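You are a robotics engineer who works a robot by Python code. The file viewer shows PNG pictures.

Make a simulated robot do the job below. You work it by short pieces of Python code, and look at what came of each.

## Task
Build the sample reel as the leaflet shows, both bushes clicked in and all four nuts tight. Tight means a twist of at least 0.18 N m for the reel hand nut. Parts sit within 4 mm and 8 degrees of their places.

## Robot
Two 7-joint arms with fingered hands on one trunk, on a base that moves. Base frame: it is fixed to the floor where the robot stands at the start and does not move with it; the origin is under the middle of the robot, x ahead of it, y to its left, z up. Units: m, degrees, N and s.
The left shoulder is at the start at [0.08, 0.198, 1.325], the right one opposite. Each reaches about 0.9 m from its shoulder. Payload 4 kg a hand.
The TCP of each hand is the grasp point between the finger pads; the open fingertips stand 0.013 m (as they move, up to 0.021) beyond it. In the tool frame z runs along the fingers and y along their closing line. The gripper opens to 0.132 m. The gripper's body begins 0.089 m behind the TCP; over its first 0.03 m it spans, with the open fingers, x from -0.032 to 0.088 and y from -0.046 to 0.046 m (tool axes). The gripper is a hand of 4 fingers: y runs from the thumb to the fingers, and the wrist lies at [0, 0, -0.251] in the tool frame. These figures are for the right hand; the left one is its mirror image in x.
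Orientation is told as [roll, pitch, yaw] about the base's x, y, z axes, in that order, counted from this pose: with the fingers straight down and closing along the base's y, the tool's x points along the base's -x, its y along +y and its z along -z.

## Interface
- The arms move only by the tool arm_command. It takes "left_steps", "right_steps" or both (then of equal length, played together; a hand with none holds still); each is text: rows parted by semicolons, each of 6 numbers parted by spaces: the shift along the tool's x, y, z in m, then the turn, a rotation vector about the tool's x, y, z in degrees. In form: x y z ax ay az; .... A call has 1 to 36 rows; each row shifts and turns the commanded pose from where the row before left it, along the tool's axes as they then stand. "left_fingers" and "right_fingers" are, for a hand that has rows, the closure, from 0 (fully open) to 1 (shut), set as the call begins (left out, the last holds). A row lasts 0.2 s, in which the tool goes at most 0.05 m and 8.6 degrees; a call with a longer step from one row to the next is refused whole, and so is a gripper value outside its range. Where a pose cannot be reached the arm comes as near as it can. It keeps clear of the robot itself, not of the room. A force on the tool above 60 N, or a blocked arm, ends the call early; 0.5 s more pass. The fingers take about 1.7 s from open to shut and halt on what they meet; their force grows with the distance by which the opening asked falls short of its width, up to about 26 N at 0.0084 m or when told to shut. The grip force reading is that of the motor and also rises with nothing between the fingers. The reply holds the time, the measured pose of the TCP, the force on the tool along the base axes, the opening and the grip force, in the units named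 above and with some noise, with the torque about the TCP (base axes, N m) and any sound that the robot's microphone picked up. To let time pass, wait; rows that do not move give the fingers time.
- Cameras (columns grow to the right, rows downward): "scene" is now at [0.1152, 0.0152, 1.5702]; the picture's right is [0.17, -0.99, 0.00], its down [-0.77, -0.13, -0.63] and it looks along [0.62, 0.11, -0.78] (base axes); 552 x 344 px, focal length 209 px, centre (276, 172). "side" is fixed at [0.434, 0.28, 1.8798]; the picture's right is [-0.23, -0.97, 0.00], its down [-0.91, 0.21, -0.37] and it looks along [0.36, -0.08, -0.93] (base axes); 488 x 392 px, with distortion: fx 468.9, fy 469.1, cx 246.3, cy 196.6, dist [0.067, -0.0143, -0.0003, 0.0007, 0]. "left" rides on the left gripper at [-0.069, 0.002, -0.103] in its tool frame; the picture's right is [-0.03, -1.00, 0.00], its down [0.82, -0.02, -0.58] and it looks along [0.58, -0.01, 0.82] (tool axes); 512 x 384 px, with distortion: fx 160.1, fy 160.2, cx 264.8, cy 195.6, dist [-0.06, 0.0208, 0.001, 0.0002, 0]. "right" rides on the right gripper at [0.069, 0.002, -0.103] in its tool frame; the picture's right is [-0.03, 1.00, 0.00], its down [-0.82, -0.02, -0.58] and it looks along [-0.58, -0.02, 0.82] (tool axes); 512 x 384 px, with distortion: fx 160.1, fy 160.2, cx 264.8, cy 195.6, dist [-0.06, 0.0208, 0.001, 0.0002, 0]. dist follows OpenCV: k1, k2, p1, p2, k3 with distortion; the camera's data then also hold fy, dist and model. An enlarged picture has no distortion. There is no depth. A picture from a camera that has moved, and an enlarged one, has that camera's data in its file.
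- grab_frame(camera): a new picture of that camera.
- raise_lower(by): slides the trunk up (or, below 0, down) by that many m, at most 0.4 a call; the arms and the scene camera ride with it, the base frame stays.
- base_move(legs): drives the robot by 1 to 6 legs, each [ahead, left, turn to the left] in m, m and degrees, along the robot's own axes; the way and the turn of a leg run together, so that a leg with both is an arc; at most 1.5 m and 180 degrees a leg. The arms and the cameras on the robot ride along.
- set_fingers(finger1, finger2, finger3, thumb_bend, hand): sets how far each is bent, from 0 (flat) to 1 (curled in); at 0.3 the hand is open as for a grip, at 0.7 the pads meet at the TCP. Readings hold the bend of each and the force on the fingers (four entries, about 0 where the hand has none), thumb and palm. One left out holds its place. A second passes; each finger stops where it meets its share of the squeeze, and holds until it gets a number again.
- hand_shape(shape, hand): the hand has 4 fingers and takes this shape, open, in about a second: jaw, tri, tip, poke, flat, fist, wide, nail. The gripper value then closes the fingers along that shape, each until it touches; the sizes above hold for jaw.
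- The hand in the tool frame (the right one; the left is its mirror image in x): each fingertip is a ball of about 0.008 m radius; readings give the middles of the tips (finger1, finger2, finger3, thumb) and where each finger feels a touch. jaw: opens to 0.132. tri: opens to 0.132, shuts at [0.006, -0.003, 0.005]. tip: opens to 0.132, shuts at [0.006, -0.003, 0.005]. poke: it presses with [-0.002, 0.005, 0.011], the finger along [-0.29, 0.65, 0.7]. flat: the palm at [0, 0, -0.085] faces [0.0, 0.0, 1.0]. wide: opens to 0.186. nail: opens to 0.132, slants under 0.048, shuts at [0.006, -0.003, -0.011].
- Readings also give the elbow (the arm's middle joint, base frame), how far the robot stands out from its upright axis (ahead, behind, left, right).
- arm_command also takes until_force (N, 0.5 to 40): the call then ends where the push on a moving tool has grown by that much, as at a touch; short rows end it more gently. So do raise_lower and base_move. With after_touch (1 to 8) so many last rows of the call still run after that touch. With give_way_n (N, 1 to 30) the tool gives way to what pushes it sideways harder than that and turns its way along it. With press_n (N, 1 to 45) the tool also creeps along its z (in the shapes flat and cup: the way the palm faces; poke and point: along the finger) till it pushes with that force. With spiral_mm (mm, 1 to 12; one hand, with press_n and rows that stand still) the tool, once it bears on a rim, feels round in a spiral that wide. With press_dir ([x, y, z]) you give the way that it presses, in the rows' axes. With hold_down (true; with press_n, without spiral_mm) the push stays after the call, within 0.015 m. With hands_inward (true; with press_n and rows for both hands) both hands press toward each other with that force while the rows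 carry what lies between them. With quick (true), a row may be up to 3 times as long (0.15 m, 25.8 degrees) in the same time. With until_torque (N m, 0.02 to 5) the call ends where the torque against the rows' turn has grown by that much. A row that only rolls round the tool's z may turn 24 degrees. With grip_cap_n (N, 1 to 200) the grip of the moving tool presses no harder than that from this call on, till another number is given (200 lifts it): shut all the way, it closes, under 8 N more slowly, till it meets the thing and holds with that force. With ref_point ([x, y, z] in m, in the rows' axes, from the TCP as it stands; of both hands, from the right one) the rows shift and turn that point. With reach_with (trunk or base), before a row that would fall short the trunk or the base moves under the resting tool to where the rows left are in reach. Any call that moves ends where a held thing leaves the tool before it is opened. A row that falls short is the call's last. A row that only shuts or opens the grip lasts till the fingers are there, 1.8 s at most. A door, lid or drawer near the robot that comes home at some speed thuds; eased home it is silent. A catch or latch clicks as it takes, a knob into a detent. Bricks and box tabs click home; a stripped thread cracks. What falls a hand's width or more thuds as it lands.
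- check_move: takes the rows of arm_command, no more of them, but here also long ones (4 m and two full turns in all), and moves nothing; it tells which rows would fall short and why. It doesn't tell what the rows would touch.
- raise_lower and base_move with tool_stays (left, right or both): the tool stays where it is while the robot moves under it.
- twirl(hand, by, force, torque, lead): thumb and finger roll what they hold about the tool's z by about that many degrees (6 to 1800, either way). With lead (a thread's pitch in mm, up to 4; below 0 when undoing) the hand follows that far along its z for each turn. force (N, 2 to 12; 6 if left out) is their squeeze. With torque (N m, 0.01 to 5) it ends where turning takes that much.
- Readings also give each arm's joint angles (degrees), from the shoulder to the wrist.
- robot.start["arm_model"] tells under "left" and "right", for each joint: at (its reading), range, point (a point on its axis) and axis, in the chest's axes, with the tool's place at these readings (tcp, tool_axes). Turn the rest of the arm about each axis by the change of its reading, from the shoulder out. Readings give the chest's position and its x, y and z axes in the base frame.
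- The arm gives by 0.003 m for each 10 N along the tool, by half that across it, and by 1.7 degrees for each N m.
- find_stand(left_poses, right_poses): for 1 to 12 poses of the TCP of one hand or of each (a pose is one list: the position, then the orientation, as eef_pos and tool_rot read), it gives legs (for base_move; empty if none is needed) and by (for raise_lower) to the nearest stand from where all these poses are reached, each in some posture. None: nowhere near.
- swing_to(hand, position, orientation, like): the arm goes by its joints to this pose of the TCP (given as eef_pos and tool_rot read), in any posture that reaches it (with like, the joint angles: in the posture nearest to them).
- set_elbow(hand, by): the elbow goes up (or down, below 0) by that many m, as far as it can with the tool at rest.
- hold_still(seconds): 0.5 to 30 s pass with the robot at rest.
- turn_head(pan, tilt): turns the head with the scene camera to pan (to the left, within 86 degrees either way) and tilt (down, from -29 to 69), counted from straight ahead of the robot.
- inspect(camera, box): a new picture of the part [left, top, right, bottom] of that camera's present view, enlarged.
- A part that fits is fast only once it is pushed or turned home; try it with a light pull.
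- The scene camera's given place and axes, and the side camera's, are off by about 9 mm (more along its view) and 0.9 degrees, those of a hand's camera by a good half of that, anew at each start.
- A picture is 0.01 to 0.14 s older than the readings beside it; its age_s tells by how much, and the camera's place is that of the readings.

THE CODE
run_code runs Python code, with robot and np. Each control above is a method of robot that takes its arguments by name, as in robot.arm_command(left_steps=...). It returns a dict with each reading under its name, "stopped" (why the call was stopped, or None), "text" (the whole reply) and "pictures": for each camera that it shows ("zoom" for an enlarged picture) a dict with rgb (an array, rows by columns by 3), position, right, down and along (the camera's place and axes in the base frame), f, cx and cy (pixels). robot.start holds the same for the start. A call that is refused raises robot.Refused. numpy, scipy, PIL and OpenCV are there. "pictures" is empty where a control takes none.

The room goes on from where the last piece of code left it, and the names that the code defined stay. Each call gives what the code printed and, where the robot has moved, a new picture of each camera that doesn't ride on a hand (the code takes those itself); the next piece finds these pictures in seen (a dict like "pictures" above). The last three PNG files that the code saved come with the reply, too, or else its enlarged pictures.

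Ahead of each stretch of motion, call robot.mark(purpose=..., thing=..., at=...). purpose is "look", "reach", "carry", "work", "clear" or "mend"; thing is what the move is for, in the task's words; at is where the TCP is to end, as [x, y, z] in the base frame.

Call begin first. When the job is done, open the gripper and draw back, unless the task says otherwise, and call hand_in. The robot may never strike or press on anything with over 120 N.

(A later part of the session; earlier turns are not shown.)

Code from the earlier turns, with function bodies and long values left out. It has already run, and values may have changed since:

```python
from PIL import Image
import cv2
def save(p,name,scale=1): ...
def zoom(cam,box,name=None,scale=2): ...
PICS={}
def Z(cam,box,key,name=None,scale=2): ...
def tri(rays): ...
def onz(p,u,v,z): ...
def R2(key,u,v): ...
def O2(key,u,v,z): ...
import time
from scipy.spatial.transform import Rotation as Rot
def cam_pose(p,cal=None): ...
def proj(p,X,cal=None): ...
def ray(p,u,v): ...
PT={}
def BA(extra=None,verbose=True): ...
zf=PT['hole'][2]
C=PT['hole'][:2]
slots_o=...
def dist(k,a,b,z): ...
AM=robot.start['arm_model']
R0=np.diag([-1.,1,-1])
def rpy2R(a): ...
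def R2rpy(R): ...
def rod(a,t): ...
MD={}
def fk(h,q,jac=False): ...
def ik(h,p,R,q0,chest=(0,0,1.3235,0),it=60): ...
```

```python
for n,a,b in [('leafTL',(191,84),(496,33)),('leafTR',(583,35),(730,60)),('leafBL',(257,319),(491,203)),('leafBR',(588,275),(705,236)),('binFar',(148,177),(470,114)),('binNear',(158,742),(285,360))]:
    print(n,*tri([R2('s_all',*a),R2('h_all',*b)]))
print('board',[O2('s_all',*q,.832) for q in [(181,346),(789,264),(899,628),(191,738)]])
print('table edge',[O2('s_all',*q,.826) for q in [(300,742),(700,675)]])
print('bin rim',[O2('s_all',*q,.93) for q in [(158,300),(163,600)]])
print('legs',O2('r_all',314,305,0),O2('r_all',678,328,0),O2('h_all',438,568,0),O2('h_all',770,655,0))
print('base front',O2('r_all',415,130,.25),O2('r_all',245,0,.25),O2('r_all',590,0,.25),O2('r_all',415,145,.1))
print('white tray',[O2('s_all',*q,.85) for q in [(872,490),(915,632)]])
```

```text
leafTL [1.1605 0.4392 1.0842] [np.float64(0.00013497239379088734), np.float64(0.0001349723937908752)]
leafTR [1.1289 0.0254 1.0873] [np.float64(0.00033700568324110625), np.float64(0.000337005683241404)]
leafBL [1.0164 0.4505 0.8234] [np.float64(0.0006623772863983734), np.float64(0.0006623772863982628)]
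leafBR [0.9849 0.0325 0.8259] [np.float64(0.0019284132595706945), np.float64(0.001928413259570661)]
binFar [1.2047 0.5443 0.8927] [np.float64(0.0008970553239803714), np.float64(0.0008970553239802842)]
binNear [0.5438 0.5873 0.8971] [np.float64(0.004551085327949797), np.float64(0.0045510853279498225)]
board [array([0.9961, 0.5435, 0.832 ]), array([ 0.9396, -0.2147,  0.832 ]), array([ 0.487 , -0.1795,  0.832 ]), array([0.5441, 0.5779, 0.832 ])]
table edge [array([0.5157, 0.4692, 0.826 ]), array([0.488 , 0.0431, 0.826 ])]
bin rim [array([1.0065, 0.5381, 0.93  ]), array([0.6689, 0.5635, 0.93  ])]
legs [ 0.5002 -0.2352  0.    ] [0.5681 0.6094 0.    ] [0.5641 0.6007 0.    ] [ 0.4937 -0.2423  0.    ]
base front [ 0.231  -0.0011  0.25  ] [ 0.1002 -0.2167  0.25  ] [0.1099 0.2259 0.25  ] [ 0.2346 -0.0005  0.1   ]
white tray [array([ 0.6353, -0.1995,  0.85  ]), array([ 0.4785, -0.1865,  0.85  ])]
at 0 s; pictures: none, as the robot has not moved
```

```python
ZB=0.838; ZF=0.854
Zv=np.array([0,0,1.])
def hv(a): return np.array([np.cos(np.radians(a)),np.sin(np.radians(a)),0])
def frame(h,z,c):
    z=np.array(z,float);z/=np.linalg.norm(z); c=np.array(c,float);c-=z*(c@z);c/=np.linalg.norm(c)
    x=c if h=='right' else -c
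    return np.array([x,np.cross(z,x),z]).T
def tiltR(h,head,a):
    # camera side faces 'head' when the hand is upright; a>0 leans the fingers toward 'head' (camera up)
    s=hv(head); a=np.radians(a)
    return frame(h,-np.cos(a)*Zv+np.sin(a)*s,np.sin(a)*Zv+np.cos(a)*s)
SG={'right':1,'left':-1}
def lowpinch(h): return np.array([-0.018*SG[h],0,0.005])
ST={1:((0.953,0.450),-75.7),2:((0.846,0.320),-77),3:((0.935,0.234),-115.5),4:((0.933,0.110),-91),5:((0.841,0.090),-90.6),6:((0.770,0.491),143),7:((0.565,-0.013),-96),8:((0.712,0.002),-76)}
CEN=np.array([0.685,0.322,ZF])
rng=np.random.default_rng(0)
def sols(h,p,R,chest,n=10):
    out=[]
    for k in range(n):
        q0=MD[h]['at'].copy(); q0[:4]=[rng.uniform(-30,30),rng.uniform(-30,40),rng.uniform(20,80),rng.uniform(30,70)]
        q0[4:]=rng.uniform(-140,140,3)
        q,ok=ik(h,p,R,q0,chest,40)
        if ok and not any(np.abs(q[4:]-o[4:]).max()<40 for o in out): out.append(q)
    return out
for chest in [(0.2,0.19,1.3235,-4),(0.26,0.19,1.27,-4)]:
  print(chest)
  for h in ('left','right'):
    for u in (-4,41,86,131,176,-139,-94,-49):
        s=''
        for al in (30,45,60):
            R=tiltR(h,u,al-90); P=CEN+0.067*hv(u)+[0,0,0.095]
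            so=sols(h,P-R@lowpinch(h),R,chest,8)
            s+=f' | a{al}: '+' '.join(str(np.round(q[4:]).astype(int)) for q in so)
        print(h,u,s)
```

```text
(0.2, 0.19, 1.3235, -4)
left -4  | a30:  | a45:  | a60: [  69 -157  161] [ 112  159 -156]
left 41  | a30:  | a45: [  73 -136  170] [ 131  162 -128] | a60: [ 128  159 -122]
left 86  | a30: [ 124 -160 -131] | a45: [ 109 -155 -132] [154 158 -86] | a60: [  96 -155 -128] [143 157 -81]
left 131  | a30: [ 101 -118 -127] [-159  116  -29] | a45: [  84 -117 -122] | a60: [  76 -129 -104]
left 176  | a30: [-16 -42 -48] [144  48 105] | a45: [149  72  84] [ 13 -80 -54] | a60: [  26 -100  -50] [133 122  56]
left -139  | a30: [ -21 -116   46] [ 67 134 116] | a45: [ 84 133 117] [   4 -136   34] | a60: [  15 -127   28] [ 81 155  88]
left -94  | a30: [ 59 162 139] [  22 -160  102] | a45: [  30 -159   95] | a60: [ 82 159 132] [  30 -145   82]
left -49  | a30:  | a45:  | a60: [  56 -160  130]
right -4  | a30:  | a45:  | a60: 
right 41  | a30:  | a45:  | a60: 
right 86  | a30:  | a45:  | a60: 
right 131  | a30:  | a45: [  11 -140   69] [ 86 137 145] | a60: [  15 -124   60]
right 176  | a30: [ 93  94 141] [-29 -96  16] | a45: [  -2 -118    7] [ 97 120 105] | a60: [  20 -131   10] [104 132  94]
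right -139  | a30: [ 19 -43 -88] | a45: [162  77  63] [ 22 -66 -78] | a60: [142 118  47] [ 29 -91 -67]
right -94  | a30: [  94 -110 -126] [-154  104  -21] | a45: [  81 -115 -119] | a60: [  66 -114 -117]
right -49  | a30:  | a45: [  90 -134 -154] | a60: [  75 -130 -152]
(0.26, 0.19, 1.27, -4)
left -4  | a30:  | a45:  | a60: 
left 41  | a30:  | a45:  | a60: 
left 86  | a30:  | a45:  | a60: 
left 131  | a30: [ 122 -143 -104] | a45: [160 162 -40] [  96 -133 -114] | a60: [  97 -153  -85] [158 139 -27]
left 176  | a30:  | a45:  | a60: [  31 -116  -38] [124 131  54]
left -139  | a30: [  -7 -139   57] [ 47 156 102] | a45: [  10 -146   50] | a60: [  27 -148   46] [ 75 160  92]
left -94  | a30:  | a45:  | a60: 
left -49  | a30:  | a45:  | a60: 
right -4  | a30:  | a45:  | a60: 
right 41  | a30:  | a45:  | a60: 
right 86  | a30:  | a45:  | a60: 
right 131  | a30: [  14 -157   88] | a45: [ 68 158 127] [  24 -156   83] | a60: [  29 -145   75]
right 176  | a30: [ -22 -113   21] [ 87 107 137] | a45: [ 98 116 121] [   1 -129   17] | a60: [  19 -131   18] [103 131 102]
right -139  | a30: [  7 -51 -70] [157  68  76] | a45: [ 19 -77 -64] [153  82  70] | a60: [146 103  61] [  33 -109  -52] [120 145  34]
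right -94  | a30: [  95 -111 -121] [-156  107  -17] | a45: [  80 -113 -118] | a60: [  85 -142  -87] [158 134 -14]
right -49  | a30:  | a45: [161 151 -77] | a60: [  94 -152 -127] [153 143 -70]
at 0 s; pictures: none, as the robot has not moved
```

```python
def wrist_feas(h,p,R,chest):
    # fast analytic test: returns margin (deg) of the wrist bend for the best elbow
    Rc=rod([0,0,1],np.radians(chest[3])); p=Rc.T@(np.array(p)-chest[:3]); R=Rc.T@R
    w=p-0.2514*R[:,2]; sh=MD[h]['pt'][1]
    d=w-sh; rho=np.hypot(d[0],d[1]); az=np.arctan2(d[1],d[0])
    if abs(az)>np.radians(105): return -99
    T=TAB; m=np.hypot(T[:,0]-rho,T[:,1]-d[2])<0.006
    if not m.any(): return -99
    f=np.stack([T[m,2]*np.cos(az),T[m,2]*np.sin(az),T[m,3]],1)
    return 118-np.degrees(np.arccos(np.clip(f@R[:,2],-1,1))).min()
# planar table
h='left'; m=MD[h]; hd=hv(m['at'][0]); pl=lambda X:np.array([(X-m['pt'][1])@hd,(X-m['pt'][1])[2]])
P3,P4,W=pl(m['pt'][2]),pl(m['pt'][3]),pl(m['pt'][5]); F=-np.array([m['ax'][4]@hd,m['ax'][4][2]])
c=lambda v:v[0]+1j*v[1]
g=np.meshgrid(*[np.radians(np.arange(m['rng'][i,0]+3,m['rng'][i,1]-2,1.5)-m['at'][i]) for i in (1,2,3)],indexing='ij')
a1=g[0].ravel();a2=a1+g[1].ravel();a3=a2+g[2].ravel()
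Wc=c(P3)*np.exp(1j*a1)+c(P4-P3)*np.exp(1j*a2)+c(W-P4)*np.exp(1j*a3); Fc=c(F)*np.exp(1j*a3)
TAB=np.stack([Wc.real,Wc.imag,Fc.real,Fc.imag],1); TAB=TAB[(TAB[:,0]>0.02)&(TAB[:,1]<0.05)]
print(len(TAB),np.abs(Wc).max())
for bx in (0.15,0.2,0.25,0.3):
  for cz in (1.32,1.37,1.42):
    chest=np.array((bx,0.19,cz,0)); s=f'x {bx} z {cz}: '
    for h,u in (('left',-4),('left',41),('left',86),('left',-49),('right',-49),('right',-94)):
        ok=[al for al in range(25,80,5) if wrist_feas(h,CEN+0.067*hv(u)+[0,0,0.11]-tiltR(h,u,al-90)@lowpinch(h),tiltR(h,u,al-90),chest)>2]
        s+=f'{h[0]}{u}:{min(ok) if ok else None}-{max(ok) if ok else None}  '
    print(s)
```

```text
391847 0.6469193473645598
x 0.15 z 1.32: l-4:70-75  l41:60-75  l86:25-75  l-49:60-75  r-49:55-75  r-94:25-75  
x 0.15 z 1.37: l-4:75-75  l41:60-75  l86:25-75  l-49:65-75  r-49:60-75  r-94:25-75  
x 0.15 z 1.42: l-4:75-75  l41:65-75  l86:25-75  l-49:70-75  r-49:70-75  r-94:25-75  
x 0.2 z 1.32: l-4:60-75  l41:45-75  l86:25-75  l-49:50-75  r-49:35-75  r-94:25-75  
x 0.2 z 1.37: l-4:60-75  l41:50-75  l86:25-75  l-49:55-75  r-49:40-75  r-94:25-75  
x 0.2 z 1.42: l-4:65-75  l41:55-75  l86:25-75  l-49:60-75  r-49:50-75  r-94:25-75  
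x 0.25 z 1.32: l-4:75-75  l41:70-75  l86:30-75  l-49:40-75  r-49:25-75  r-94:25-75  
x 0.25 z 1.37: l-4:50-75  l41:35-75  l86:25-75  l-49:45-75  r-49:25-75  r-94:25-75  
x 0.25 z 1.42: l-4:55-75  l41:40-75  l86:25-75  l-49:50-75  r-49:35-75  r-94:25-75  
x 0.3 z 1.32: l-4:75-75  l41:None-None  l86:None-None  l-49:None-None  r-49:25-75  r-94:25-75  
x 0.3 z 1.37: l-4:40-75  l41:60-75  l86:30-75  l-49:35-75  r-49:25-75  r-94:25-75  
x 0.3 z 1.42: l-4:45-75  l41:30-75  l86:25-75  l-49:40-75  r-49:25-75  r-94:25-75
at 0 s; pictures: none, as the robot has not moved
```

```python
def rngs(ok): return f'{min(ok)}-{max(ok)}({len(ok)})' if ok else '--'
for chest in [np.array((0.27,0.19,1.39,0)),np.array((0.29,0.19,1.39,0))]:
    print(chest)
    for h in ('left','right'):
        s=''
        for u in (-4,41,86,131,176,-139,-94,-49):
            ok=[al for al in range(20,80,5) if wrist_feas(h,CEN+0.067*hv(u)+[0,0,0.11]-tiltR(h,u,al-90)@lowpinch(h),tiltR(h,u,al-90),chest)>2]
            s+=f'u{u}:{rngs(ok)} '
        print(h,s); s=''
        for k,(c0,a) in ST.items():
            for sd in (a,a+180):
                P=np.r_[c0,ZB+.01]-0.04*hv(sd)
                ok=[al for al in range(20,70,5) if wrist_feas(h,P-tiltR(h,sd,al)@lowpinch(h),tiltR(h,sd,al),chest)>2]
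                s+=f'S{k}/{(sd+180)%360-180:.0f}:{rngs(ok)} '
        print(h,s); s=''
        for n,P in dict(tube=(0.878,0.432,.91),w1=(.891,.513,ZB),w2=(.908,.008,ZB),w3=(.807,-.006,ZB),w4=(.614,.03,ZB),n1=(.938,.324,ZB),n2=(.902,-.17,ZB),n3=(.639,.536,ZB),n4=(.586,.488,ZB),red=(.919,-.066,ZB),fl=(.68,-.07,.86),top=(.685,.322,.98),top2=(.685,.322,1.03)).items():
            s+=f'{n}:{wrist_feas(h,np.array(P),R0,chest):.0f} '
        print(h,s)
```

```text
[0.27 0.19 1.39 0.  ]
left u-4:50-75(6) u41:35-75(7) u86:20-75(12) u131:20-75(12) u176:20-75(12) u-139:20-75(12) u-94:35-75(9) u-49:40-75(6) 
left S1/-76:-- S1/104:-- S2/-77:20-65(10) S2/103:20-25(2) S3/-116:-- S3/64:-- S4/-91:-- S4/89:-- S5/-91:20-65(10) S5/89:-- S6/143:20-35(4) S6/-37:20-65(10) S7/-96:20-65(10) S7/84:20-25(2) S8/-76:20-65(10) S8/104:-- 
left tube:35 w1:59 w2:-99 w3:-99 w4:43 n1:-99 n2:-99 n3:40 n4:40 red:-99 fl:46 top:13 top2:4 
right u-4:65-75(3) u41:75-75(1) u86:70-75(2) u131:35-75(9) u176:20-75(12) u-139:20-75(12) u-94:20-75(12) u-49:25-75(11) 
right S1/-76:-- S1/104:-- S2/-77:-- S2/103:20-40(5) S3/-116:-- S3/64:20-65(10) S4/-91:-- S4/89:-- S5/-91:20-35(4) S5/89:20-60(9) S6/143:-- S6/-37:-- S7/-96:20-65(10) S7/84:20-65(10) S8/-76:20-65(10) S8/104:20-65(10) 
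right tube:-99 w1:-99 w2:59 w3:43 w4:40 n1:-99 n2:53 n3:-99 n4:47 red:56 fl:35 top:25 top2:19 
[0.29 0.19 1.39 0.  ]
left u-4:45-75(5) u41:30-75(6) u86:25-75(11) u131:20-75(12) u176:20-75(12) u-139:20-75(12) u-94:35-75(9) u-49:60-75(4) 
left S1/-76:-- S1/104:-- S2/-77:20-65(10) S2/103:20-35(4) S3/-116:-- S3/64:20-25(2) S4/-91:-- S4/89:-- S5/-91:20-65(10) S5/89:-- S6/143:20-40(5) S6/-37:20-65(10) S7/-96:20-65(10) S7/84:20-25(2) S8/-76:20-65(10) S8/104:-- 
left tube:34 w1:46 w2:-99 w3:-99 w4:43 n1:56 n2:-99 n3:40 n4:37 red:-99 fl:44 top:13 top2:4 
right u-4:60-75(4) u41:75-75(1) u86:65-75(3) u131:30-75(10) u176:20-75(12) u-139:20-75(12) u-94:20-75(12) u-49:20-75(12) 
right S1/-76:-- S1/104:-- S2/-77:-- S2/103:20-50(7) S3/-116:-- S3/64:20-65(10) S4/-91:-- S4/89:20-35(4) S5/-91:20-40(5) S5/89:20-65(10) S6/143:-- S6/-37:-- S7/-96:20-65(10) S7/84:20-65(10) S8/-76:20-65(10) S8/104:20-65(10) 
right tube:-99 w1:-99 w2:46 w3:43 w4:38 n1:-99 n2:59 n3:-99 n4:47 red:49 fl:35 top:25 top2:16
at 0 s; pictures: none, as the robot has not moved
```

```python
p=Z('left',[240,120,400,330],'l_col','a.png')
p=Z('left',[0,0,300,90],'l_tab','b.png')
r=robot.grab_frame(camera='left'); pl_=r['pictures']['left']; pl_['cam']='left'; PICS['l0']=pl_
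print([O2('l0',*q,.25) for q in [(585,390),(672,390),(630,295)]])
for q in [(620,636),(700,636)]:
    o,d=R2('l0',*q); print(o,d,[o+d*(x-o[0])/d[0] for x in (-0.05,0,0.05)])
```

```text
[array([-0.0829,  0.1149,  0.25  ]), array([-0.0758, -0.1687,  0.25  ]), array([0.2296, 0.032 , 0.25  ])]
[0.5017 0.3085 1.0897] [-0.9287 -0.2465 -0.277 ] [array([-0.05  ,  0.1621,  0.9252]), array([0.    , 0.1753, 0.9401]), array([0.05  , 0.1886, 0.955 ])]
[0.5017 0.3085 1.0897] [-0.8704 -0.4193 -0.2581] [array([-0.05  ,  0.0427,  0.9261]), array([0.    , 0.0668, 0.9409]), array([0.05  , 0.0909, 0.9558])]
at 0 s; pictures: a.png, b.png
```

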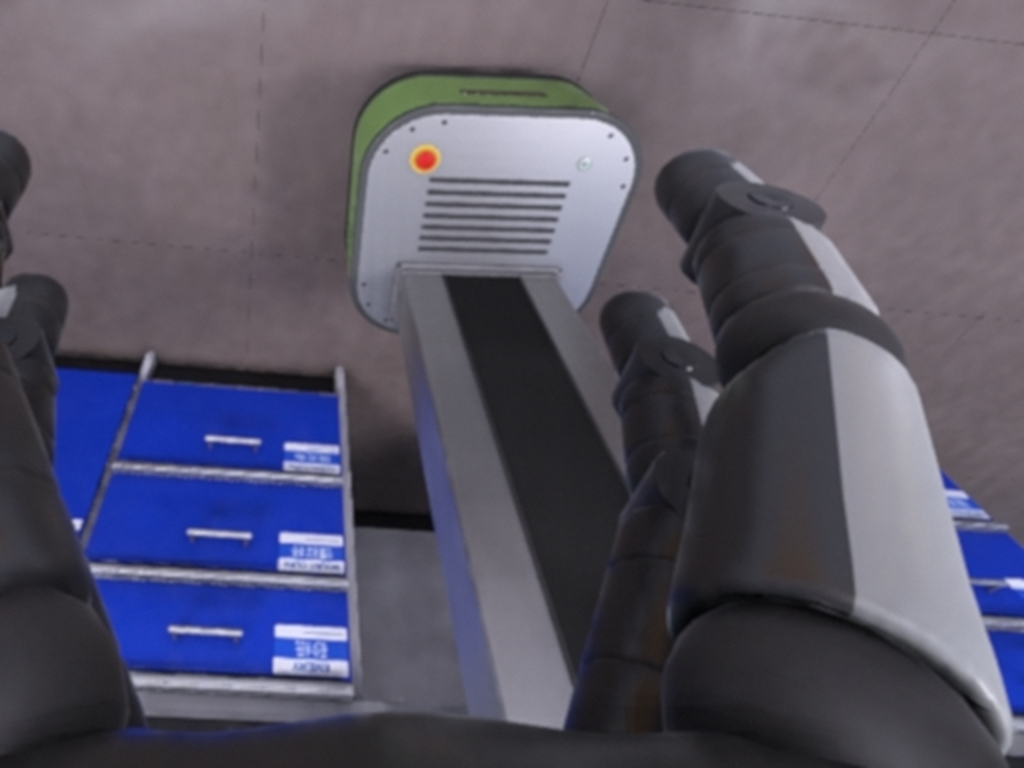

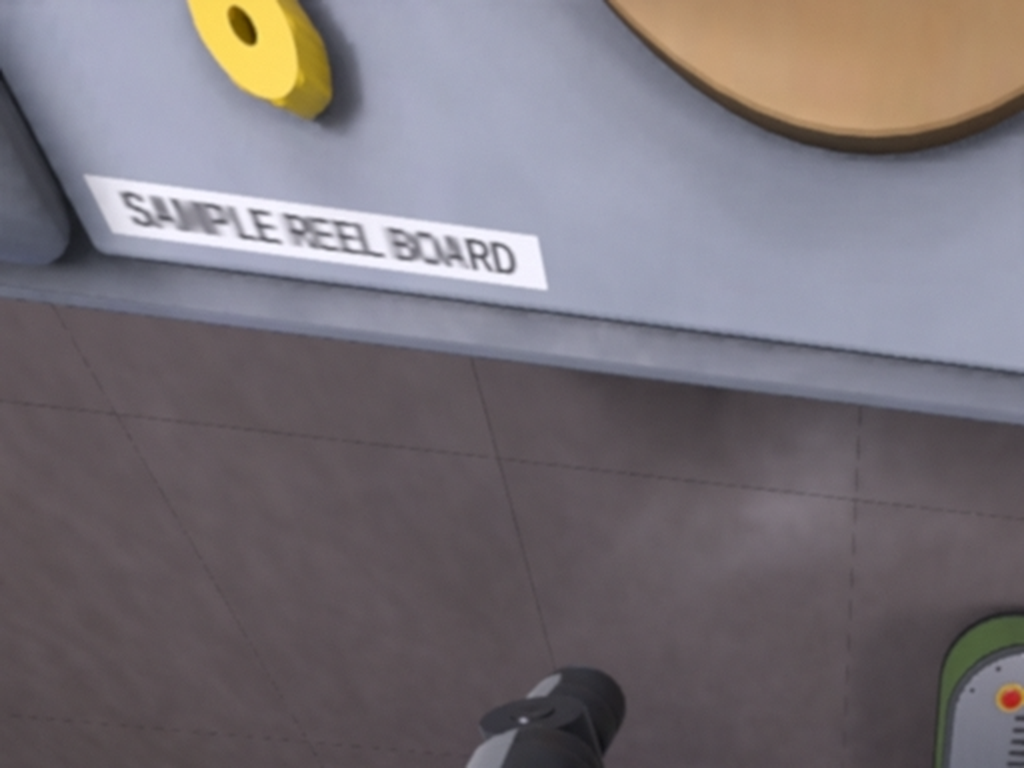

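```python
from scipy.spatial import cKDTree
TQ=np.stack([np.degrees(g[i].ravel())+MD['left']['at'][i+1] for i in range(3)],1)
_all=np.stack([Wc.real,Wc.imag],1); KD=cKDTree(_all)
def sp1(w,p,q):
    p=p-w*(w@p); q=q-w*(w@q); return np.degrees(np.arctan2(w@np.cross(p,q),p@q))
wrap=lambda a:(a+180)%360-180
def allsol(h,p,R,chest,nmax=14):
    m=MD[h]; Rc=rod([0,0,1],np.radians(chest[3])); p=Rc.T@(np.array(p)-chest[:3]); R=Rc.T@R
    d=p-0.2514*R[:,2]-m['pt'][1]; rho=np.hypot(d[0],d[1]); az=np.degrees(np.arctan2(d[1],d[0]))
    j1=az if h=='left' else -az
    idx=KD.query_ball_point([rho,d[2]],0.004)
    if not idx or abs(j1)>105: return []
    Q=TQ[idx]; ph=Q.sum(1); o=np.argsort(ph); Q=Q[o]; ph=ph[o]
    keep=[]; 
    for t in np.linspace(ph[0],ph[-1],nmax):
        i=np.argmin(abs(ph-t))
        if i not in keep: keep.append(i)
    out=[]; w1,w2,w3=m['ax'][4:]; z0=m['R'][:,2]
    for q in Q[keep]:
        Rf=rod(m['ax'][0],np.radians(j1-m['at'][0]))@rod(m['ax'][1],np.radians((q-m['at'][1:4]).sum()))
        Rr=Rf.T@R; v=Rr[:,2]; k=w1@w2
        a=(k*(w2@z0)-w1@v)/(k*k-1); b=(k*(w1@v)-w2@z0)/(k*k-1); cr=np.cross(w1,w2)
        g2=(1-a*a-b*b-2*a*b*k)/(cr@cr)
        if g2<0: continue
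        for s in (1,-1):
            zz=a*w1+b*w2+s*np.sqrt(g2)*cr
            t6=sp1(w2,z0,zz); t5=sp1(w1,zz,v)
            Rq=(rod(w1,np.radians(t5))@rod(w2,np.radians(t6))).T@Rr
            t7=sp1(w3,m['R'][:,0],Rq[:,0])
            out.append(np.r_[j1,q,wrap(m['at'][4:]+[t5,t6,t7])])
    return out
def best(h,p,R,chest,br):
    so=[q for q in allsol(h,p,R,chest) if np.sign(q[5])==br]
    if not so: return -99,None
    mg=[min(164-abs(q[4]),(164-abs(q[5])),172-abs(q[6])) for q in so]; i=int(np.argmax(mg))
    return mg[i],so[i]
def fmt(r): return '--' if r[1] is None else f"{r[0]:.0f}{np.round(r[1][4:]).astype(int).tolist()}".replace(' ','')
def slotpose(h,u,al,dz=0.10):
    R=tiltR(h,u,al-90); return CEN+0.067*hv(u)+[0,0,dz]-R@lowpinch(h),R
def pickpose(h,k,sd,al):
    R=tiltR(h,sd,al); return np.r_[ST[k][0],ZB+.01]-0.04*hv(sd)-R@lowpinch(h),R
print(best('left',(0.4325,0.3064,0.9871),R0,np.array((0,0,1.3235,0)),-1),best('right',(0.39,-.008,0.986),R0,np.array((0,0,1.3235,0)),1))
for chest in [np.array((0.33,0.19,1.39,0)),np.array((0.33,0.24,1.42,0))]:
  print(chest)
  for h,us in (('left',(-4,41,86,131,176,-139)),('right',(-49,-94,-139,176))):
    for br in (-1,1):
      for u in us: print(h,br,u,[f'{al}:'+fmt(best(h,*slotpose(h,u,al),chest,br)) for al in (35,45,55)])
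```

```text
(np.float64(3.770004724623533), array([  17.1992,  -30.    ,   91.    ,   56.    ,   70.8033, -160.23  ,  143.5983])) (np.float64(3.816483960387245), array([-31.3887, -31.5   ,  92.5   ,  56.    , 109.2676, 160.1835,  50.642 ]))
[0.33 0.19 1.39 0.  ]
left -1 -4 ['35:6[73,-158,163]', '45:--', '55:3[75,-161,168]']
left -1 41 ['35:--', '45:-4[101,-168,-159]', '55:4[89,-160,-165]']
left -1 86 ['35:15[103,-148,-157]', '45:17[96,-147,-152]', '55:20[88,-144,-149]']
left -1 131 ['35:30[103,-133,-142]', '45:35[92,-129,-136]', '55:41[77,-122,-131]']
left -1 176 ['35:54[-18,-110,49]', '45:79[-19,-85,10]', '55:83[-1,-81,-22]']
left -1 -139 ['35:32[0,-132,75]', '45:34[5,-130,65]', '55:36[11,-128,56]']
left 1 -4 ['35:6[115,158,-154]', '45:--', '55:3[111,161,-156]']
left 1 41 ['35:--', '45:-4[124,168,-136]', '55:13[135,151,-120]']
left 1 86 ['35:7[156,157,-101]', '45:10[154,152,-93]', '55:12[152,147,-85]']
left 1 131 ['35:-10[-174,129,-61]', '45:-10[174,138,-49]', '55:-2[166,136,-38]']
left 1 176 ['35:18[89,113,154]', '45:33[112,86,139]', '55:31[133,83,110]']
left 1 -139 ['35:24[77,139,148]', '45:28[86,136,144]', '55:32[97,132,140]']
right -1 -49 ['35:24[103,-139,-148]', '45:26[94,-136,-146]', '55:28[85,-136,-143]']
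right -1 -94 ['35:44[86,-105,-128]', '45:53[77,-109,-119]', '55:56[66,-108,-116]']
right -1 -139 ['35:117[-22,-47,-35]', '45:103[-3,-61,-45]', '55:88[10,-76,-48]']
right -1 176 ['35:59[-22,-105,47]', '45:59[-12,-105,38]', '55:58[-1,-106,30]']
right 1 -49 ['35:-5[169,153,-77]', '45:5[159,156,-76]', '55:11[153,152,-71]']
right 1 -94 ['35:16[-148,86,-27]', '45:3[-161,87,-15]', '55:-6[170,121,-7]']
right 1 -139 ['35:30[134,47,121]', '45:22[142,75,93]', '55:24[140,97,78]']
right 1 176 ['35:39[80,125,130]', '45:41[91,123,129]', '55:43[104,121,129]']
[0.33 0.24 1.42 0.  ]
left -1 -4 ['35:--', '45:7[73,-154,165]', '55:11[66,-148,161]']
left -1 41 ['35:2[102,-162,-163]', '45:5[96,-159,-163]', '55:7[87,-153,-165]']
left -1 86 ['35:18[102,-143,-154]', '45:21[94,-140,-151]', '55:24[84,-136,-148]']
left -1 131 ['35:26[94,-118,-146]', '45:35[82,-113,-137]', '55:48[69,-111,-124]']
left -1 176 ['35:61[-23,-103,42]', '45:72[-17,-92,21]', '55:75[-5,-89,0]']
left -1 -139 ['35:36[-1,-128,78]', '45:40[3,-124,69]', '55:44[8,-120,60]']
left 1 -4 ['35:--', '45:10[123,154,-145]', '55:16[127,148,-139]']
left 1 41 ['35:2[138,162,-127]', '45:13[143,151,-116]', '55:19[145,143,-107]']
left 1 86 ['35:3[161,158,-91]', '45:6[154,158,-86]', '55:10[154,149,-76]']
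left 1 131 ['35:2[-162,112,-48]', '45:-3[-167,104,-32]', '55:-13[-177,100,-16]']
left 1 176 ['35:22[91,108,150]', '45:33[106,98,139]', '55:44[120,97,120]']
left 1 -139 ['35:22[77,141,150]', '45:26[86,138,146]', '55:29[96,135,143]']
right -1 -49 ['35:20[104,-144,-151]', '45:22[96,-142,-148]', '55:24[87,-140,-146]']
right -1 -94 ['35:37[92,-113,-135]', '45:46[83,-115,-126]', '55:49[71,-113,-123]']
right -1 -139 ['35:125[-19,-33,-47]', '45:113[0,-51,-58]', '55:95[12,-69,-59]']
right -1 176 ['35:62[-23,-102,50]', '45:64[-14,-100,39]', '55:64[-4,-100,29]']
right 1 -49 ['35:4[160,159,-90]', '45:8[156,155,-85]', '55:13[151,151,-79]']
right 1 -94 ['35:13[-151,93,-41]', '45:3[-161,92,-29]', '55:-9[173,121,-18]']
right 1 -139 ['35:20[144,33,116]', '45:12[152,61,90]', '55:14[150,84,76]']
right 1 176 ['35:37[82,123,135]', '45:41[93,121,131]', '55:43[103,121,126]']
at 0 s; pictures: none, as the robot has not moved
```

```python
AMAX={(1,-75.7):35,(1,104.3):45,(2,-77):55,(2,103):55,(3,-115.5):40,(3,64.5):55,(4,-91):55,(4,89):55,(5,-90.6):55,(5,89.4):55,(6,143):55,(6,-37):35,(7,-96):45,(8,-76):35}
US=(-4,41,86,131,176,-139,-94,-49)
def flip(h,p,R,cs):
    if cs>0: return p,R
    P=p+R@lowpinch(h); R2_=R@np.diag([-1,-1,1.]); return P-R2_@(lowpinch(h)*[-1,1,1]),R2_
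def bestd(h,p,R,chest,br):
    Rc=rod([0,0,1],np.radians(chest[3])); d=Rc.T@(p-0.2514*R[:,2]-chest[:3])-MD[h]['pt'][1]
    if np.linalg.norm(d)>0.638: return -99,None
    return best(h,p,R,chest,br)
def table(chest,brs={'left':-1,'right':-1}):
    PK={};PL={}
    for h in ('left','right'):
        for cs in (1,-1):
            for al in (25,35,45,55):
                if cs<0 and al>35: continue
                for (k,sd),am in AMAX.items():
                    if al<=am and not (h=='right' and k in(1,6,7,8)): PK[h,cs,al,k,sd]=bestd(h,*flip(h,*pickpose(h,k,sd,al),cs),chest,brs[h])
                for u in US:
                    if h=='right' and u in (86,131): continue
                    PL[h,cs,al,u]=bestd(h,*flip(h,*slotpose(h,u,al,0.105),cs),chest,brs[h])
    M={}
    for (h,cs,al,k,sd),(m1,q1) in PK.items():
        if q1 is None: continue
        for u in US:
            if (h,cs,al,u) not in PL: continue
            m2,q2=PL[h,cs,al,u]
            if q2 is None: continue
            M.setdefault((k,u),[]).append((min(m1,m2),np.abs(q1[4:]-q2[4:]).max(),h,cs,al,sd))
    return M
from scipy.optimize import linear_sum_assignment
def assign(M):
    Cst=np.full((8,8),1e3);B={}
    for (k,u),L in M.items():
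        f=lambda e:max(0,14-e[0])**2*.5+e[1]/20+(3 if e[3]<0 else 0)+(4 if e[4]<30 else 0)
        e=min(L,key=f); Cst[k-1,US.index(u)]=f(e);B[k,u]=e
    i,j=linear_sum_assignment(Cst); return Cst[i,j].sum(),[(a+1,US[b],B.get((a+1,US[b]))) for a,b in zip(i,j)]
t0=time.time(); RES=[]
for bx in (0.31,0.34,0.37):
  for by in (0.12,0.2,0.28):
    for cz in (1.37,1.42):
        ch=np.array((bx,by,cz,0)); s,A=assign(table(ch)); RES.append((s,ch,A)); print(ch,round(s),round(time.time()-t0))
RES.sort(key=lambda r:r[0])
for s,ch,A in RES[:3]:
    print(ch,s)
    for a in A: print('  ',a[0],a[1],a[2] and [round(a[2][0]),round(a[2][1]),*a[2][2:]])
```

```text
[0.31 0.12 1.37 0.  ] 1229 1
[0.31 0.12 1.42 0.  ] 2028 2
[0.31 0.2  1.37 0.  ] 1071 3
[0.31 0.2  1.42 0.  ] 1039 4
[0.31 0.28 1.37 0.  ] 125 4
[0.31 0.28 1.42 0.  ] 1041 5
[0.34 0.12 1.37 0.  ] 1372 6
[0.34 0.12 1.42 0.  ] 1041 7
[0.34 0.2  1.37 0.  ] 119 7
[0.34 0.2  1.42 0.  ] 48 8
[0.34 0.28 1.37 0.  ] 115 9
[0.34 0.28 1.42 0.  ] 94 10
[0.37 0.12 1.37 0.  ] 2140 11
[0.37 0.12 1.42 0.  ] 189 12
[0.37 0.2  1.37 0.  ] 413 13
[0.37 0.2  1.42 0.  ] 135 14
[0.37 0.28 1.37 0.  ] 117 15
[0.37 0.28 1.42 0.  ] 95 16
[0.34 0.2  1.42 0.  ] 48.1614875476475
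   1 41 [13, 149, 'left', -1, 25, -75.7]
   2 131 [29, 96, 'left', 1, 35, 103]
   3 -4 [14, 131, 'right', 1, 55, 64.5]
   4 176 [62, 85, 'right', 1, 35, 89]
   5 -49 [24, 99, 'right', 1, 35, -90.6]
   6 86 [14, 84, 'left', 1, 35, 143]
   7 -94 [20, 87, 'left', 1, 45, -96]
   8 -139 [34, 84, 'left', 1, 35, -76]
[0.34 0.28 1.42 0.  ] 94.37403064149643
   1 86 [23, 157, 'left', 1, 35, -75.7]
   2 41 [12, 162, 'left', 1, 55, -77]
   3 -94 [41, 145, 'right', 1, 45, 64.5]
   4 -139 [83, 63, 'right', 1, 35, 89]
   5 -4 [4, 148, 'left', 1, 55, -90.6]
   6 131 [22, 78, 'left', 1, 35, 143]
   7 -49 [14, 99, 'left', 1, 45, -96]
   8 176 [57, 62, 'left', 1, 35, -76]
[0.37 0.28 1.42 0.  ] 94.71722242465849
   1 -139 [29, 79, 'left', 1, 35, -75.7]
   2 -94 [22, 109, 'left', 1, 55, -77]
   3 41 [22, 130, 'right', 1, 55, 64.5]
   4 -49 [15, 108, 'right', 1, 35, -91]
   5 -4 [4, 95, 'right', 1, 55, -90.6]
   6 131 [29, 78, 'left', 1, 45, 143]
   7 176 [50, 67, 'left', 1, 45, -96]
   8 86 [33, 111, 'left', -1, 35, -76]
at 0 s; pictures: none, as the robot has not moved
```

```python
ch0=np.array((0,0,1.3235,0)); ch1=np.array((0.34,0.2,1.42,0))
for hd_ in (0,15,30):
  for th in (60,70):
    R=tiltR('right',hd_,th); P=np.array([.533,-.127,ZB+.021])
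    print(hd_,th,[ (fmt(r),np.round(r[1][:4]).tolist() if r[1] is not None else 0) for r in (best('right',P-R@lowpinch('right'),R,ch0,b) for b in (-1,1))])
for dz in (0.01,0.15):
    R=tiltR('right',41,70); P=CEN+[0,0,dz]
    so=allsol('right',P-R@lowpinch('right'),R,ch1)
    for q in so[::3]: print(dz,np.round(q),fk('right',q,True)[3][3]+ch1[:3])
R=tiltR('right',15,70); P=np.array([.533,-.127,ZB+.021+.10])-0.03*hv(15)
so=allsol('right',P-R@lowpinch('right'),R,ch0)
for q in so: print(np.round(q),fk('right',q,True)[3][3]+ch0[:3])
print(robot.find_stand(right_poses=[list(np.r_[P,R2rpy(R)])])['text'])
```

```text
0 60 [('45[-9,-49,127]', [-16.0, -4.0, -23.0, 126.0]), ('33[131,25,-48]', [-16.0, -62.0, 91.0, 46.0])]
0 70 [('33[-30,-32,139]', [-18.0, -14.0, -11.0, 116.0]), ('89[75,20,12]', [-18.0, -63.0, 92.0, 36.0])]
15 60 [('114[38,-21,58]', [-4.0, -63.0, 91.0, 47.0]), ('11[-153,21,-132]', [-4.0, -63.0, 91.0, 47.0])]
15 70 [('119[45,-21,53]', [-3.0, -42.0, 44.0, 82.0]), ('25[-139,19,-144]', [-3.0, -48.0, 55.0, 74.0])]
30 60 [('105[59,-59,55]', [7.0, -27.0, 30.0, 94.0]), ('13[-151,57,-159]', [7.0, -33.0, 42.0, 84.0])]
30 70 [('91[73,-53,38]', [10.0, -16.0, 2.0, 106.0]), ('14[-105,44,158]', [10.0, -56.0, 91.0, 32.0])]
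0.01 [ -62.  -52.   91.    6. -130.  -35. -111.] [0.4181 0.0014 1.2089]
0.01 [-62. -52.  88.  11.  34.  34.  50.] [ 0.4154 -0.0038  1.2021]
0.01 [ -62.  -54.   80.   24. -123.  -30. -121.] [ 0.4048 -0.0234  1.1872]
0.01 [-62. -54.  76.  32.  47.  28.  39.] [ 0.3996 -0.033   1.1792]
0.01 [ -62.  -52.   70.   40. -113.  -26. -134.] [ 0.3955 -0.0407  1.1686]
0.01 [-62. -50.  61.  48.  61.  24.  26.] [ 0.3905 -0.05    1.1537]
0.01 [ -62.  -46.   54.   56. -100.  -23. -150.] [ 0.3873 -0.0559  1.1422]
0.01 [-62. -42.  42.  66.  77.  23.  10.] [ 0.3815 -0.0666  1.127 ]
0.01 [ -62.  -30.   16.   84.  -79.  -22. -172.] [ 0.376 -0.077  1.103]
0.01 [-62. -18.  -8.  98.  94.  23.  -8.] [ 0.3743 -0.0801  1.0936]
0.15 [-62. -63.  62.  84. -46. -28. 155.] [ 0.3638 -0.0994  1.1756]
0.15 [-62. -60.  60.  86. 122.  29. -43.] [ 0.3658 -0.0957  1.1678]
0.15 [-62. -54.  49.  94. -38. -32. 148.] [ 0.364  -0.099   1.1509]
0.15 [-62. -51.  44.  96. 128.  33. -51.] [ 0.3645 -0.0982  1.1434]
0.15 [-62. -44.  30. 107. -31. -36. 143.] [ 0.3609 -0.1049  1.1266]
0.15 [-62. -42.  28. 108. 132.  37. -58.] [ 0.3625 -0.102   1.1236]
0.15 [-62. -15. -23. 136. -26. -40. 139.] [ 0.3623 -0.1024  1.1033]
[ -1. -63.  66.  90.  38. -31.  65.] [-0.0279 -0.1997  1.0811]
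[  -1.  -63.   66.   90. -157.   31. -131.] [-0.0279 -0.1997  1.0811]
[ -1. -62.  62.  94.  37. -33.  67.] [-0.0302 -0.1997  1.0761]
[  -1.  -62.   62.   94. -159.   33. -129.] [-0.0302 -0.1997  1.0761]
[ -1. -58.  58.  96.  37. -34.  69.] [-0.0302 -0.1997  1.0675]
[  -1.  -58.   58.   96. -161.   34. -128.] [-0.0302 -0.1997  1.0675]
[ -1. -56.  54. 100.  36. -36.  71.] [-0.0298 -0.1997  1.0593]
[  -1.  -56.   54.  100. -163.   36. -127.] [-0.0298 -0.1997  1.0593]
[ -1. -52.  48. 104.  35. -37.  73.] [-0.0335 -0.1997  1.0509]
[  -1.  -52.   48.  104. -164.   37. -127.] [-0.0335 -0.1997  1.0509]
[ -1. -50.  44. 106.  35. -39.  74.] [-0.0279 -0.1997  1.044 ]
[  -1.  -50.   44.  106. -165.   39. -126.] [-0.0279 -0.1997  1.044 ]
[ -1. -45.  37. 110.  34. -41.  76.] [-0.0279 -0.1996  1.0335]
[  -1.  -45.   37.  110. -167.   41. -125.] [-0.0279 -0.1996  1.0335]
[ -1. -40.  30. 114.  34. -42.  77.] [-0.0272 -0.1996  1.0241]
[  -1.  -40.   30.  114. -168.   42. -125.] [-0.0272 -0.1996  1.0241]
[ -1. -38.  25. 118.  33. -44.  79.] [-0.0249 -0.1996  1.0185]
[  -1.  -38.   25.  118. -169.   44. -124.] [-0.0249 -0.1996  1.0185]
[ -1. -33.  16. 124.  33. -46.  80.] [-0.0276 -0.1996  1.0116]
[  -1.  -33.   16.  124. -170.   46. -124.] [-0.0276 -0.1996  1.0116]
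[ -1. -28.   8. 128.  33. -47.  81.] [-0.0252 -0.1996  1.0058]
[  -1.  -28.    8.  128. -172.   47. -123.] [-0.0252 -0.1996  1.0058]
legs: []
by: 0.0
at 0 s; pictures: scene, side
```

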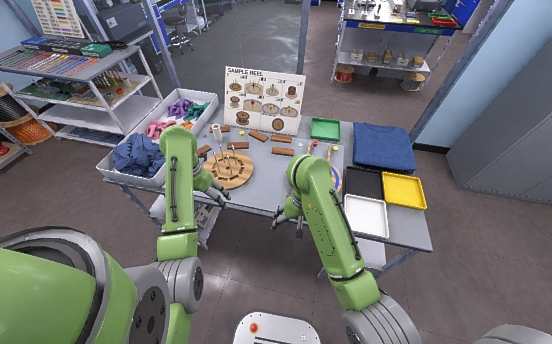

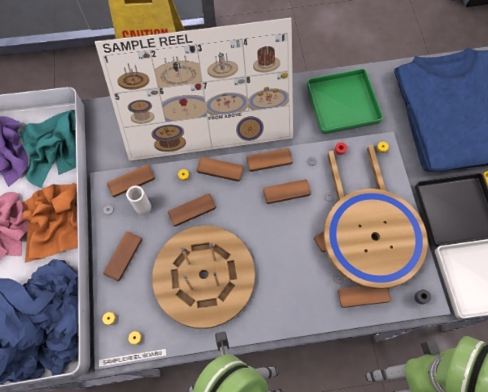

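```python
def circ(c,r,ax=(0,0,1),n=72):
    ax=np.array(ax,float);ax/=np.linalg.norm(ax); a=np.cross(ax,[0,1,0.1]);a/=np.linalg.norm(a);b=np.cross(ax,a)
    t=np.linspace(0,2*np.pi,n+1)[:,None]; return np.array(c,float)+r*(np.cos(t)*a+np.sin(t)*b)
def overlay(p,curves,name,scale=2,gain=1.0,pts=()):
    im=np.clip(p['rgb'].astype(float)*gain,0,255).astype(np.uint8)
    im=cv2.resize(im,None,fx=scale,fy=scale,interpolation=cv2.INTER_CUBIC)
    cols=[(255,0,0),(0,255,0),(0,200,255),(255,255,0),(255,0,255)]
    for i,cv_ in enumerate(curves):
        uv=proj(p,cv_)*scale
        cv2.polylines(im,[np.round(uv*16).astype(np.int32)],False,cols[i%5],1,cv2.LINE_AA,4)
    for X in pts:
        u,v=proj(p,X)*scale; cv2.drawMarker(im,(int(round(u)),int(round(v))),(255,0,0),cv2.MARKER_CROSS,10,1)
    Image.fromarray(im).save(name)
p=Z('right',[190,198,226,230],'r_bk')
b=PT['black']
overlay(p,[circ(b,.0145),circ(b-[0,0,.018],.0145),circ(np.r_[b[:2],.8322],.0098)],'a.png',gain=2)
qa=MD['right']['at']; qb=np.array([-1,-56,54,100,36,-36,71.])
for t in np.linspace(0,1,9):
    p_,R_=fk('right',qa+(qb-qa)*t); print(round(t,2),p_+[0,0,1.3235],R_[:,2],R_[:,0])
```

```text
0.0 [ 0.3857 -0.0092  0.9871] [ 0.002   0.0006 -1.    ] [-1.      0.0001 -0.002 ]
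0.12 [ 0.4584 -0.132   0.9886] [ 0.2842 -0.3834 -0.8788] [-0.9587 -0.1041 -0.2646]
0.25 [ 0.5078 -0.2299  1.0413] [ 0.4935 -0.666  -0.5594] [-0.8673 -0.3279 -0.3746]
0.38 [ 0.5363 -0.2789  1.1182] [ 0.6382 -0.7547 -0.1521] [-0.7596 -0.585  -0.2844]
0.5 [ 0.5518 -0.2731  1.1844] [ 0.7497 -0.6295  0.2041] [-0.6416 -0.767  -0.009 ]
0.62 [ 0.561  -0.227   1.2096] [ 0.8528 -0.3506  0.3869] [-0.4923 -0.7868  0.3722]
0.75 [ 0.563  -0.1692  1.1781] [ 0.9423 -0.0344  0.3329] [-0.2827 -0.614   0.7369]
0.88 [ 0.5487 -0.1307  1.0946] [0.9792 0.1937 0.0603] [-0.0016 -0.2898  0.9571]
1.0 [ 0.5049 -0.1324  0.9834] [ 0.9088  0.2483 -0.3352] [0.3236 0.0874 0.9421]
at 0 s; pictures: a.png
```

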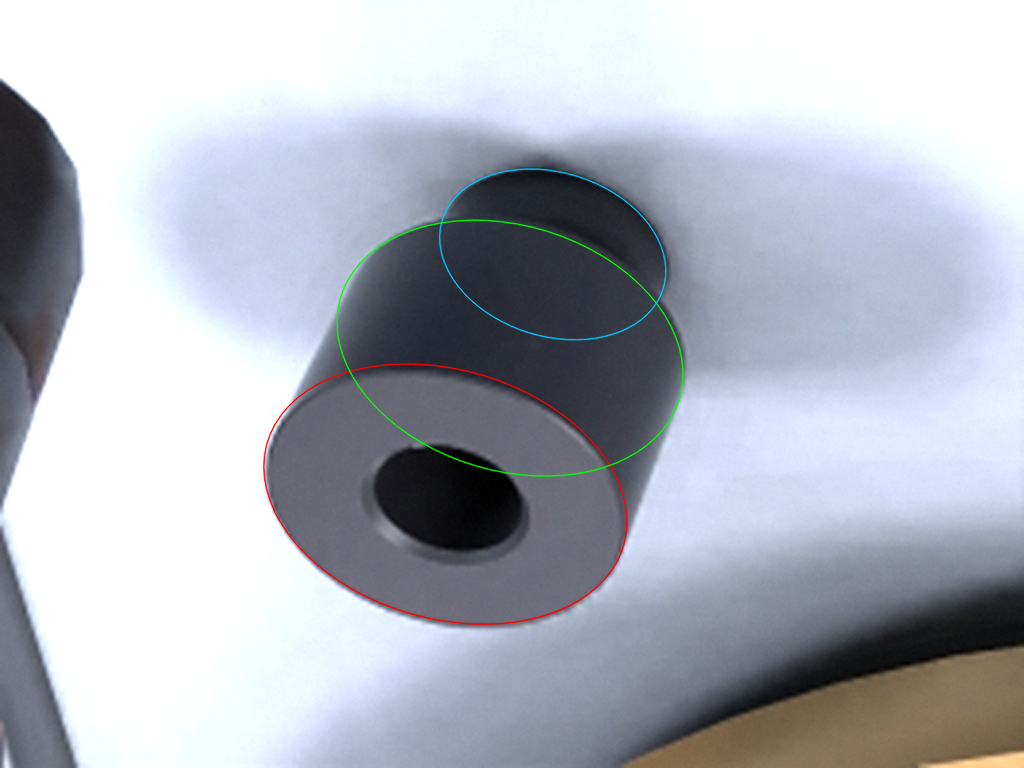

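```python
from scipy.interpolate import PchipInterpolator
LAST=dict(robot.start)
def upd(r):
    for k,v in r.items():
        if k not in('pictures',): LAST[k]=v
    return r
def pose(h): return np.array(LAST[h+'_eef_pos'],float),rpy2R(LAST[h+'_tool_rot'])
def chest(): return np.r_[LAST['chest position'],LAST['robot x, y, heading'][2]]
def st(h,r=None):
    r=r or LAST
    print(h,'t',r.get('clock'),'pos',r[h+'_eef_pos'],'rot',r[h+'_tool_rot'],'F',r[h+'_contact_force'],'M',r[h+'_moment'],'w',r[h+'_grip_width'],'gf',r[h+'_gripper_force'],'q',r[h+'_joint angles'],'stopped:',r.get('stopped'))
def fing(h): print(h,'tips',LAST[h+'_fingertips'],'ff',LAST[h+'_finger forces'],'bend',LAST[h+'_bend'],[ (k,v) for k,v in LAST.items() if k.startswith(h) and 'touch' in k])
def rows_from(poses):
    out=[]
    for (p0,Ra),(p1,Rb) in zip(poses[:-1],poses[1:]):
        out.append(np.r_[Ra.T@(p1-p0),np.degrees(Rot.from_matrix(Ra.T@Rb).as_rotvec())])
    return out
def txt(rows): return '; '.join(' '.join(f'{v:.5f}' if i<3 else f'{v:.3f}' for i,v in enumerate(r)) for r in rows)
p=Z('side',[90,335,180,375],'s_lab','a.png')
R=tiltR('right',15,70); P=np.array([.533,-.127,.853+.10])-0.03*hv(15); T=P-R@lowpinch('right')
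robot.mark(purpose='reach',thing='black bush',at=T.tolist())
try:
    r=upd(robot.swing_to(hand='right',position=T.tolist(),orientation=R2rpy(R).tolist(),like=[-1,-56,54,100,36,-36,71]))
    print(r['text']); print(T,R2rpy(R))
except robot.Refused as e: print('refused',e)
```

```text
clock: 4.9
left_eef_pos: [0.4324, 0.3065, 0.9875]
left_tool_rot: [0.0, 0.0, 0.0]
left_contact_force: [-0.1, 0.5, 0.0]
left_moment: [-0.01, 0.0, 0.01]
left_grip_width: 0.1319
left_gripper_force: 0.1
left_shape: jaw
left_bend: [0.3, 0.3, 0.3, 0.3]
left_finger forces: [0.0, 0.1, 0.1, 0.0, 0.0, 0.1]
left_fingertips: [[-0.018, 0.0739, 0.0052], [0.0172, 0.0741, 0.0052], [0.0175, -0.0732, 0.0055], [-0.0178, -0.0739, 0.0049]]
left_joint angles: [17.1, -32.1, 96.1, 51.7, 67.1, -156.1, 139.9]
left_elbow: [0.1523, 0.2211, 1.1387]
right_eef_pos: [0.506, -0.134, 0.971]
right_tool_rot: [0.0, 70.2, -165.0]
right_contact_force: [-0.5, -0.7, 0.0]
right_moment: [0.02, 0.03, 0.02]
right_grip_width: 0.1317
right_gripper_force: 0.0
right_shape: jaw
right_bend: [0.3, 0.3, 0.3, 0.3]
right_finger forces: [0.0, 0.1, 0.0, 0.1, 0.0, 0.0]
right_fingertips: [[0.0193, 0.074, 0.0051], [-0.0184, 0.0737, 0.0047], [-0.018, -0.0742, 0.0055], [0.0181, -0.0739, 0.0055]]
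right_joint angles: [-0.7, -56.3, 53.6, 99.0, 36.5, -34.3, 69.3]
right_elbow: [-0.032, -0.2001, 1.0585]
trunk travel left (down, up): [-0.734, 0.106]
robot x, y, heading: [0.0019, -0.0023, -0.1]
stands out: [0.546, 0.275, 0.39, 0.275]
chest position: [0.0012, 0.0012, 1.322]
chest axes: [[1.0, 0.0, -0.0009], [0.0, 1.0, -0.0002], [0.0009, 0.0002, 1.0]]
head pan, tilt: [9.8, 51.0]
[ 0.5054 -0.1344  0.9716] [   0.   70. -165.]
at 5 s; pictures: scene, side, a.png
```

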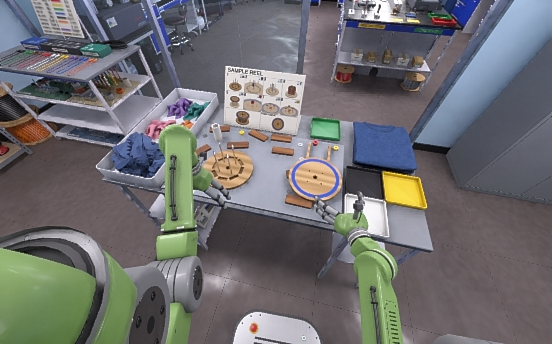

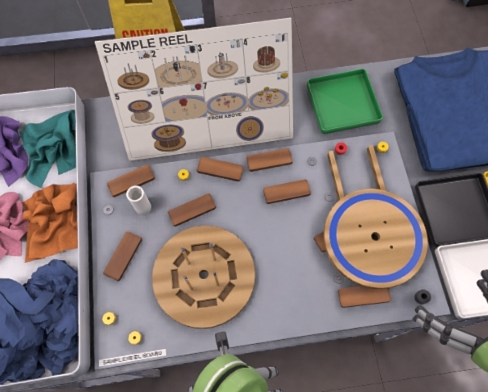

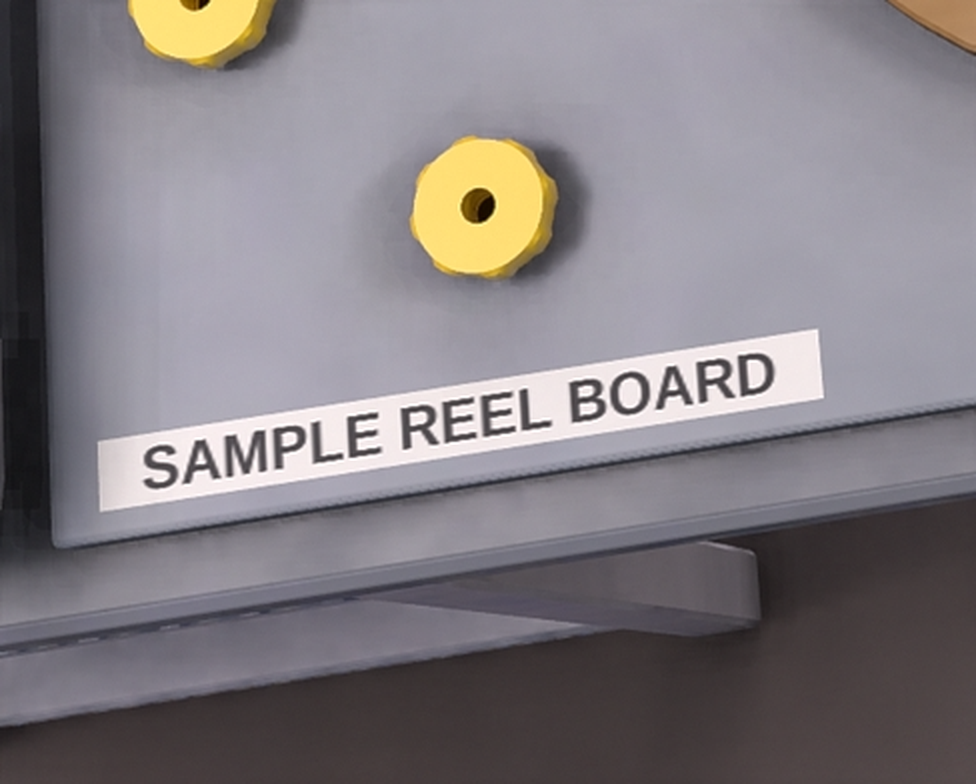

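```python
def G(cam,key,name=None,scale=2):
    p=robot.grab_frame(camera=cam)['pictures'][cam]; p['cam']=cam; PICS[key]=p
    if name: save(p,name,scale)
    return p
p=G('right','r1','a.png'); print(p['position'],p['along'])
p=Z('right',[170,70,330,190],'r1_fl','b.png')
p=Z('scene',[280,150,360,215],'h_fl','c.png')
```

```text
[ 0.4351 -0.1539  1.0731] [ 0.5498  0.1614 -0.8195]
at 5 s; pictures: a.png, b.png, c.png
```

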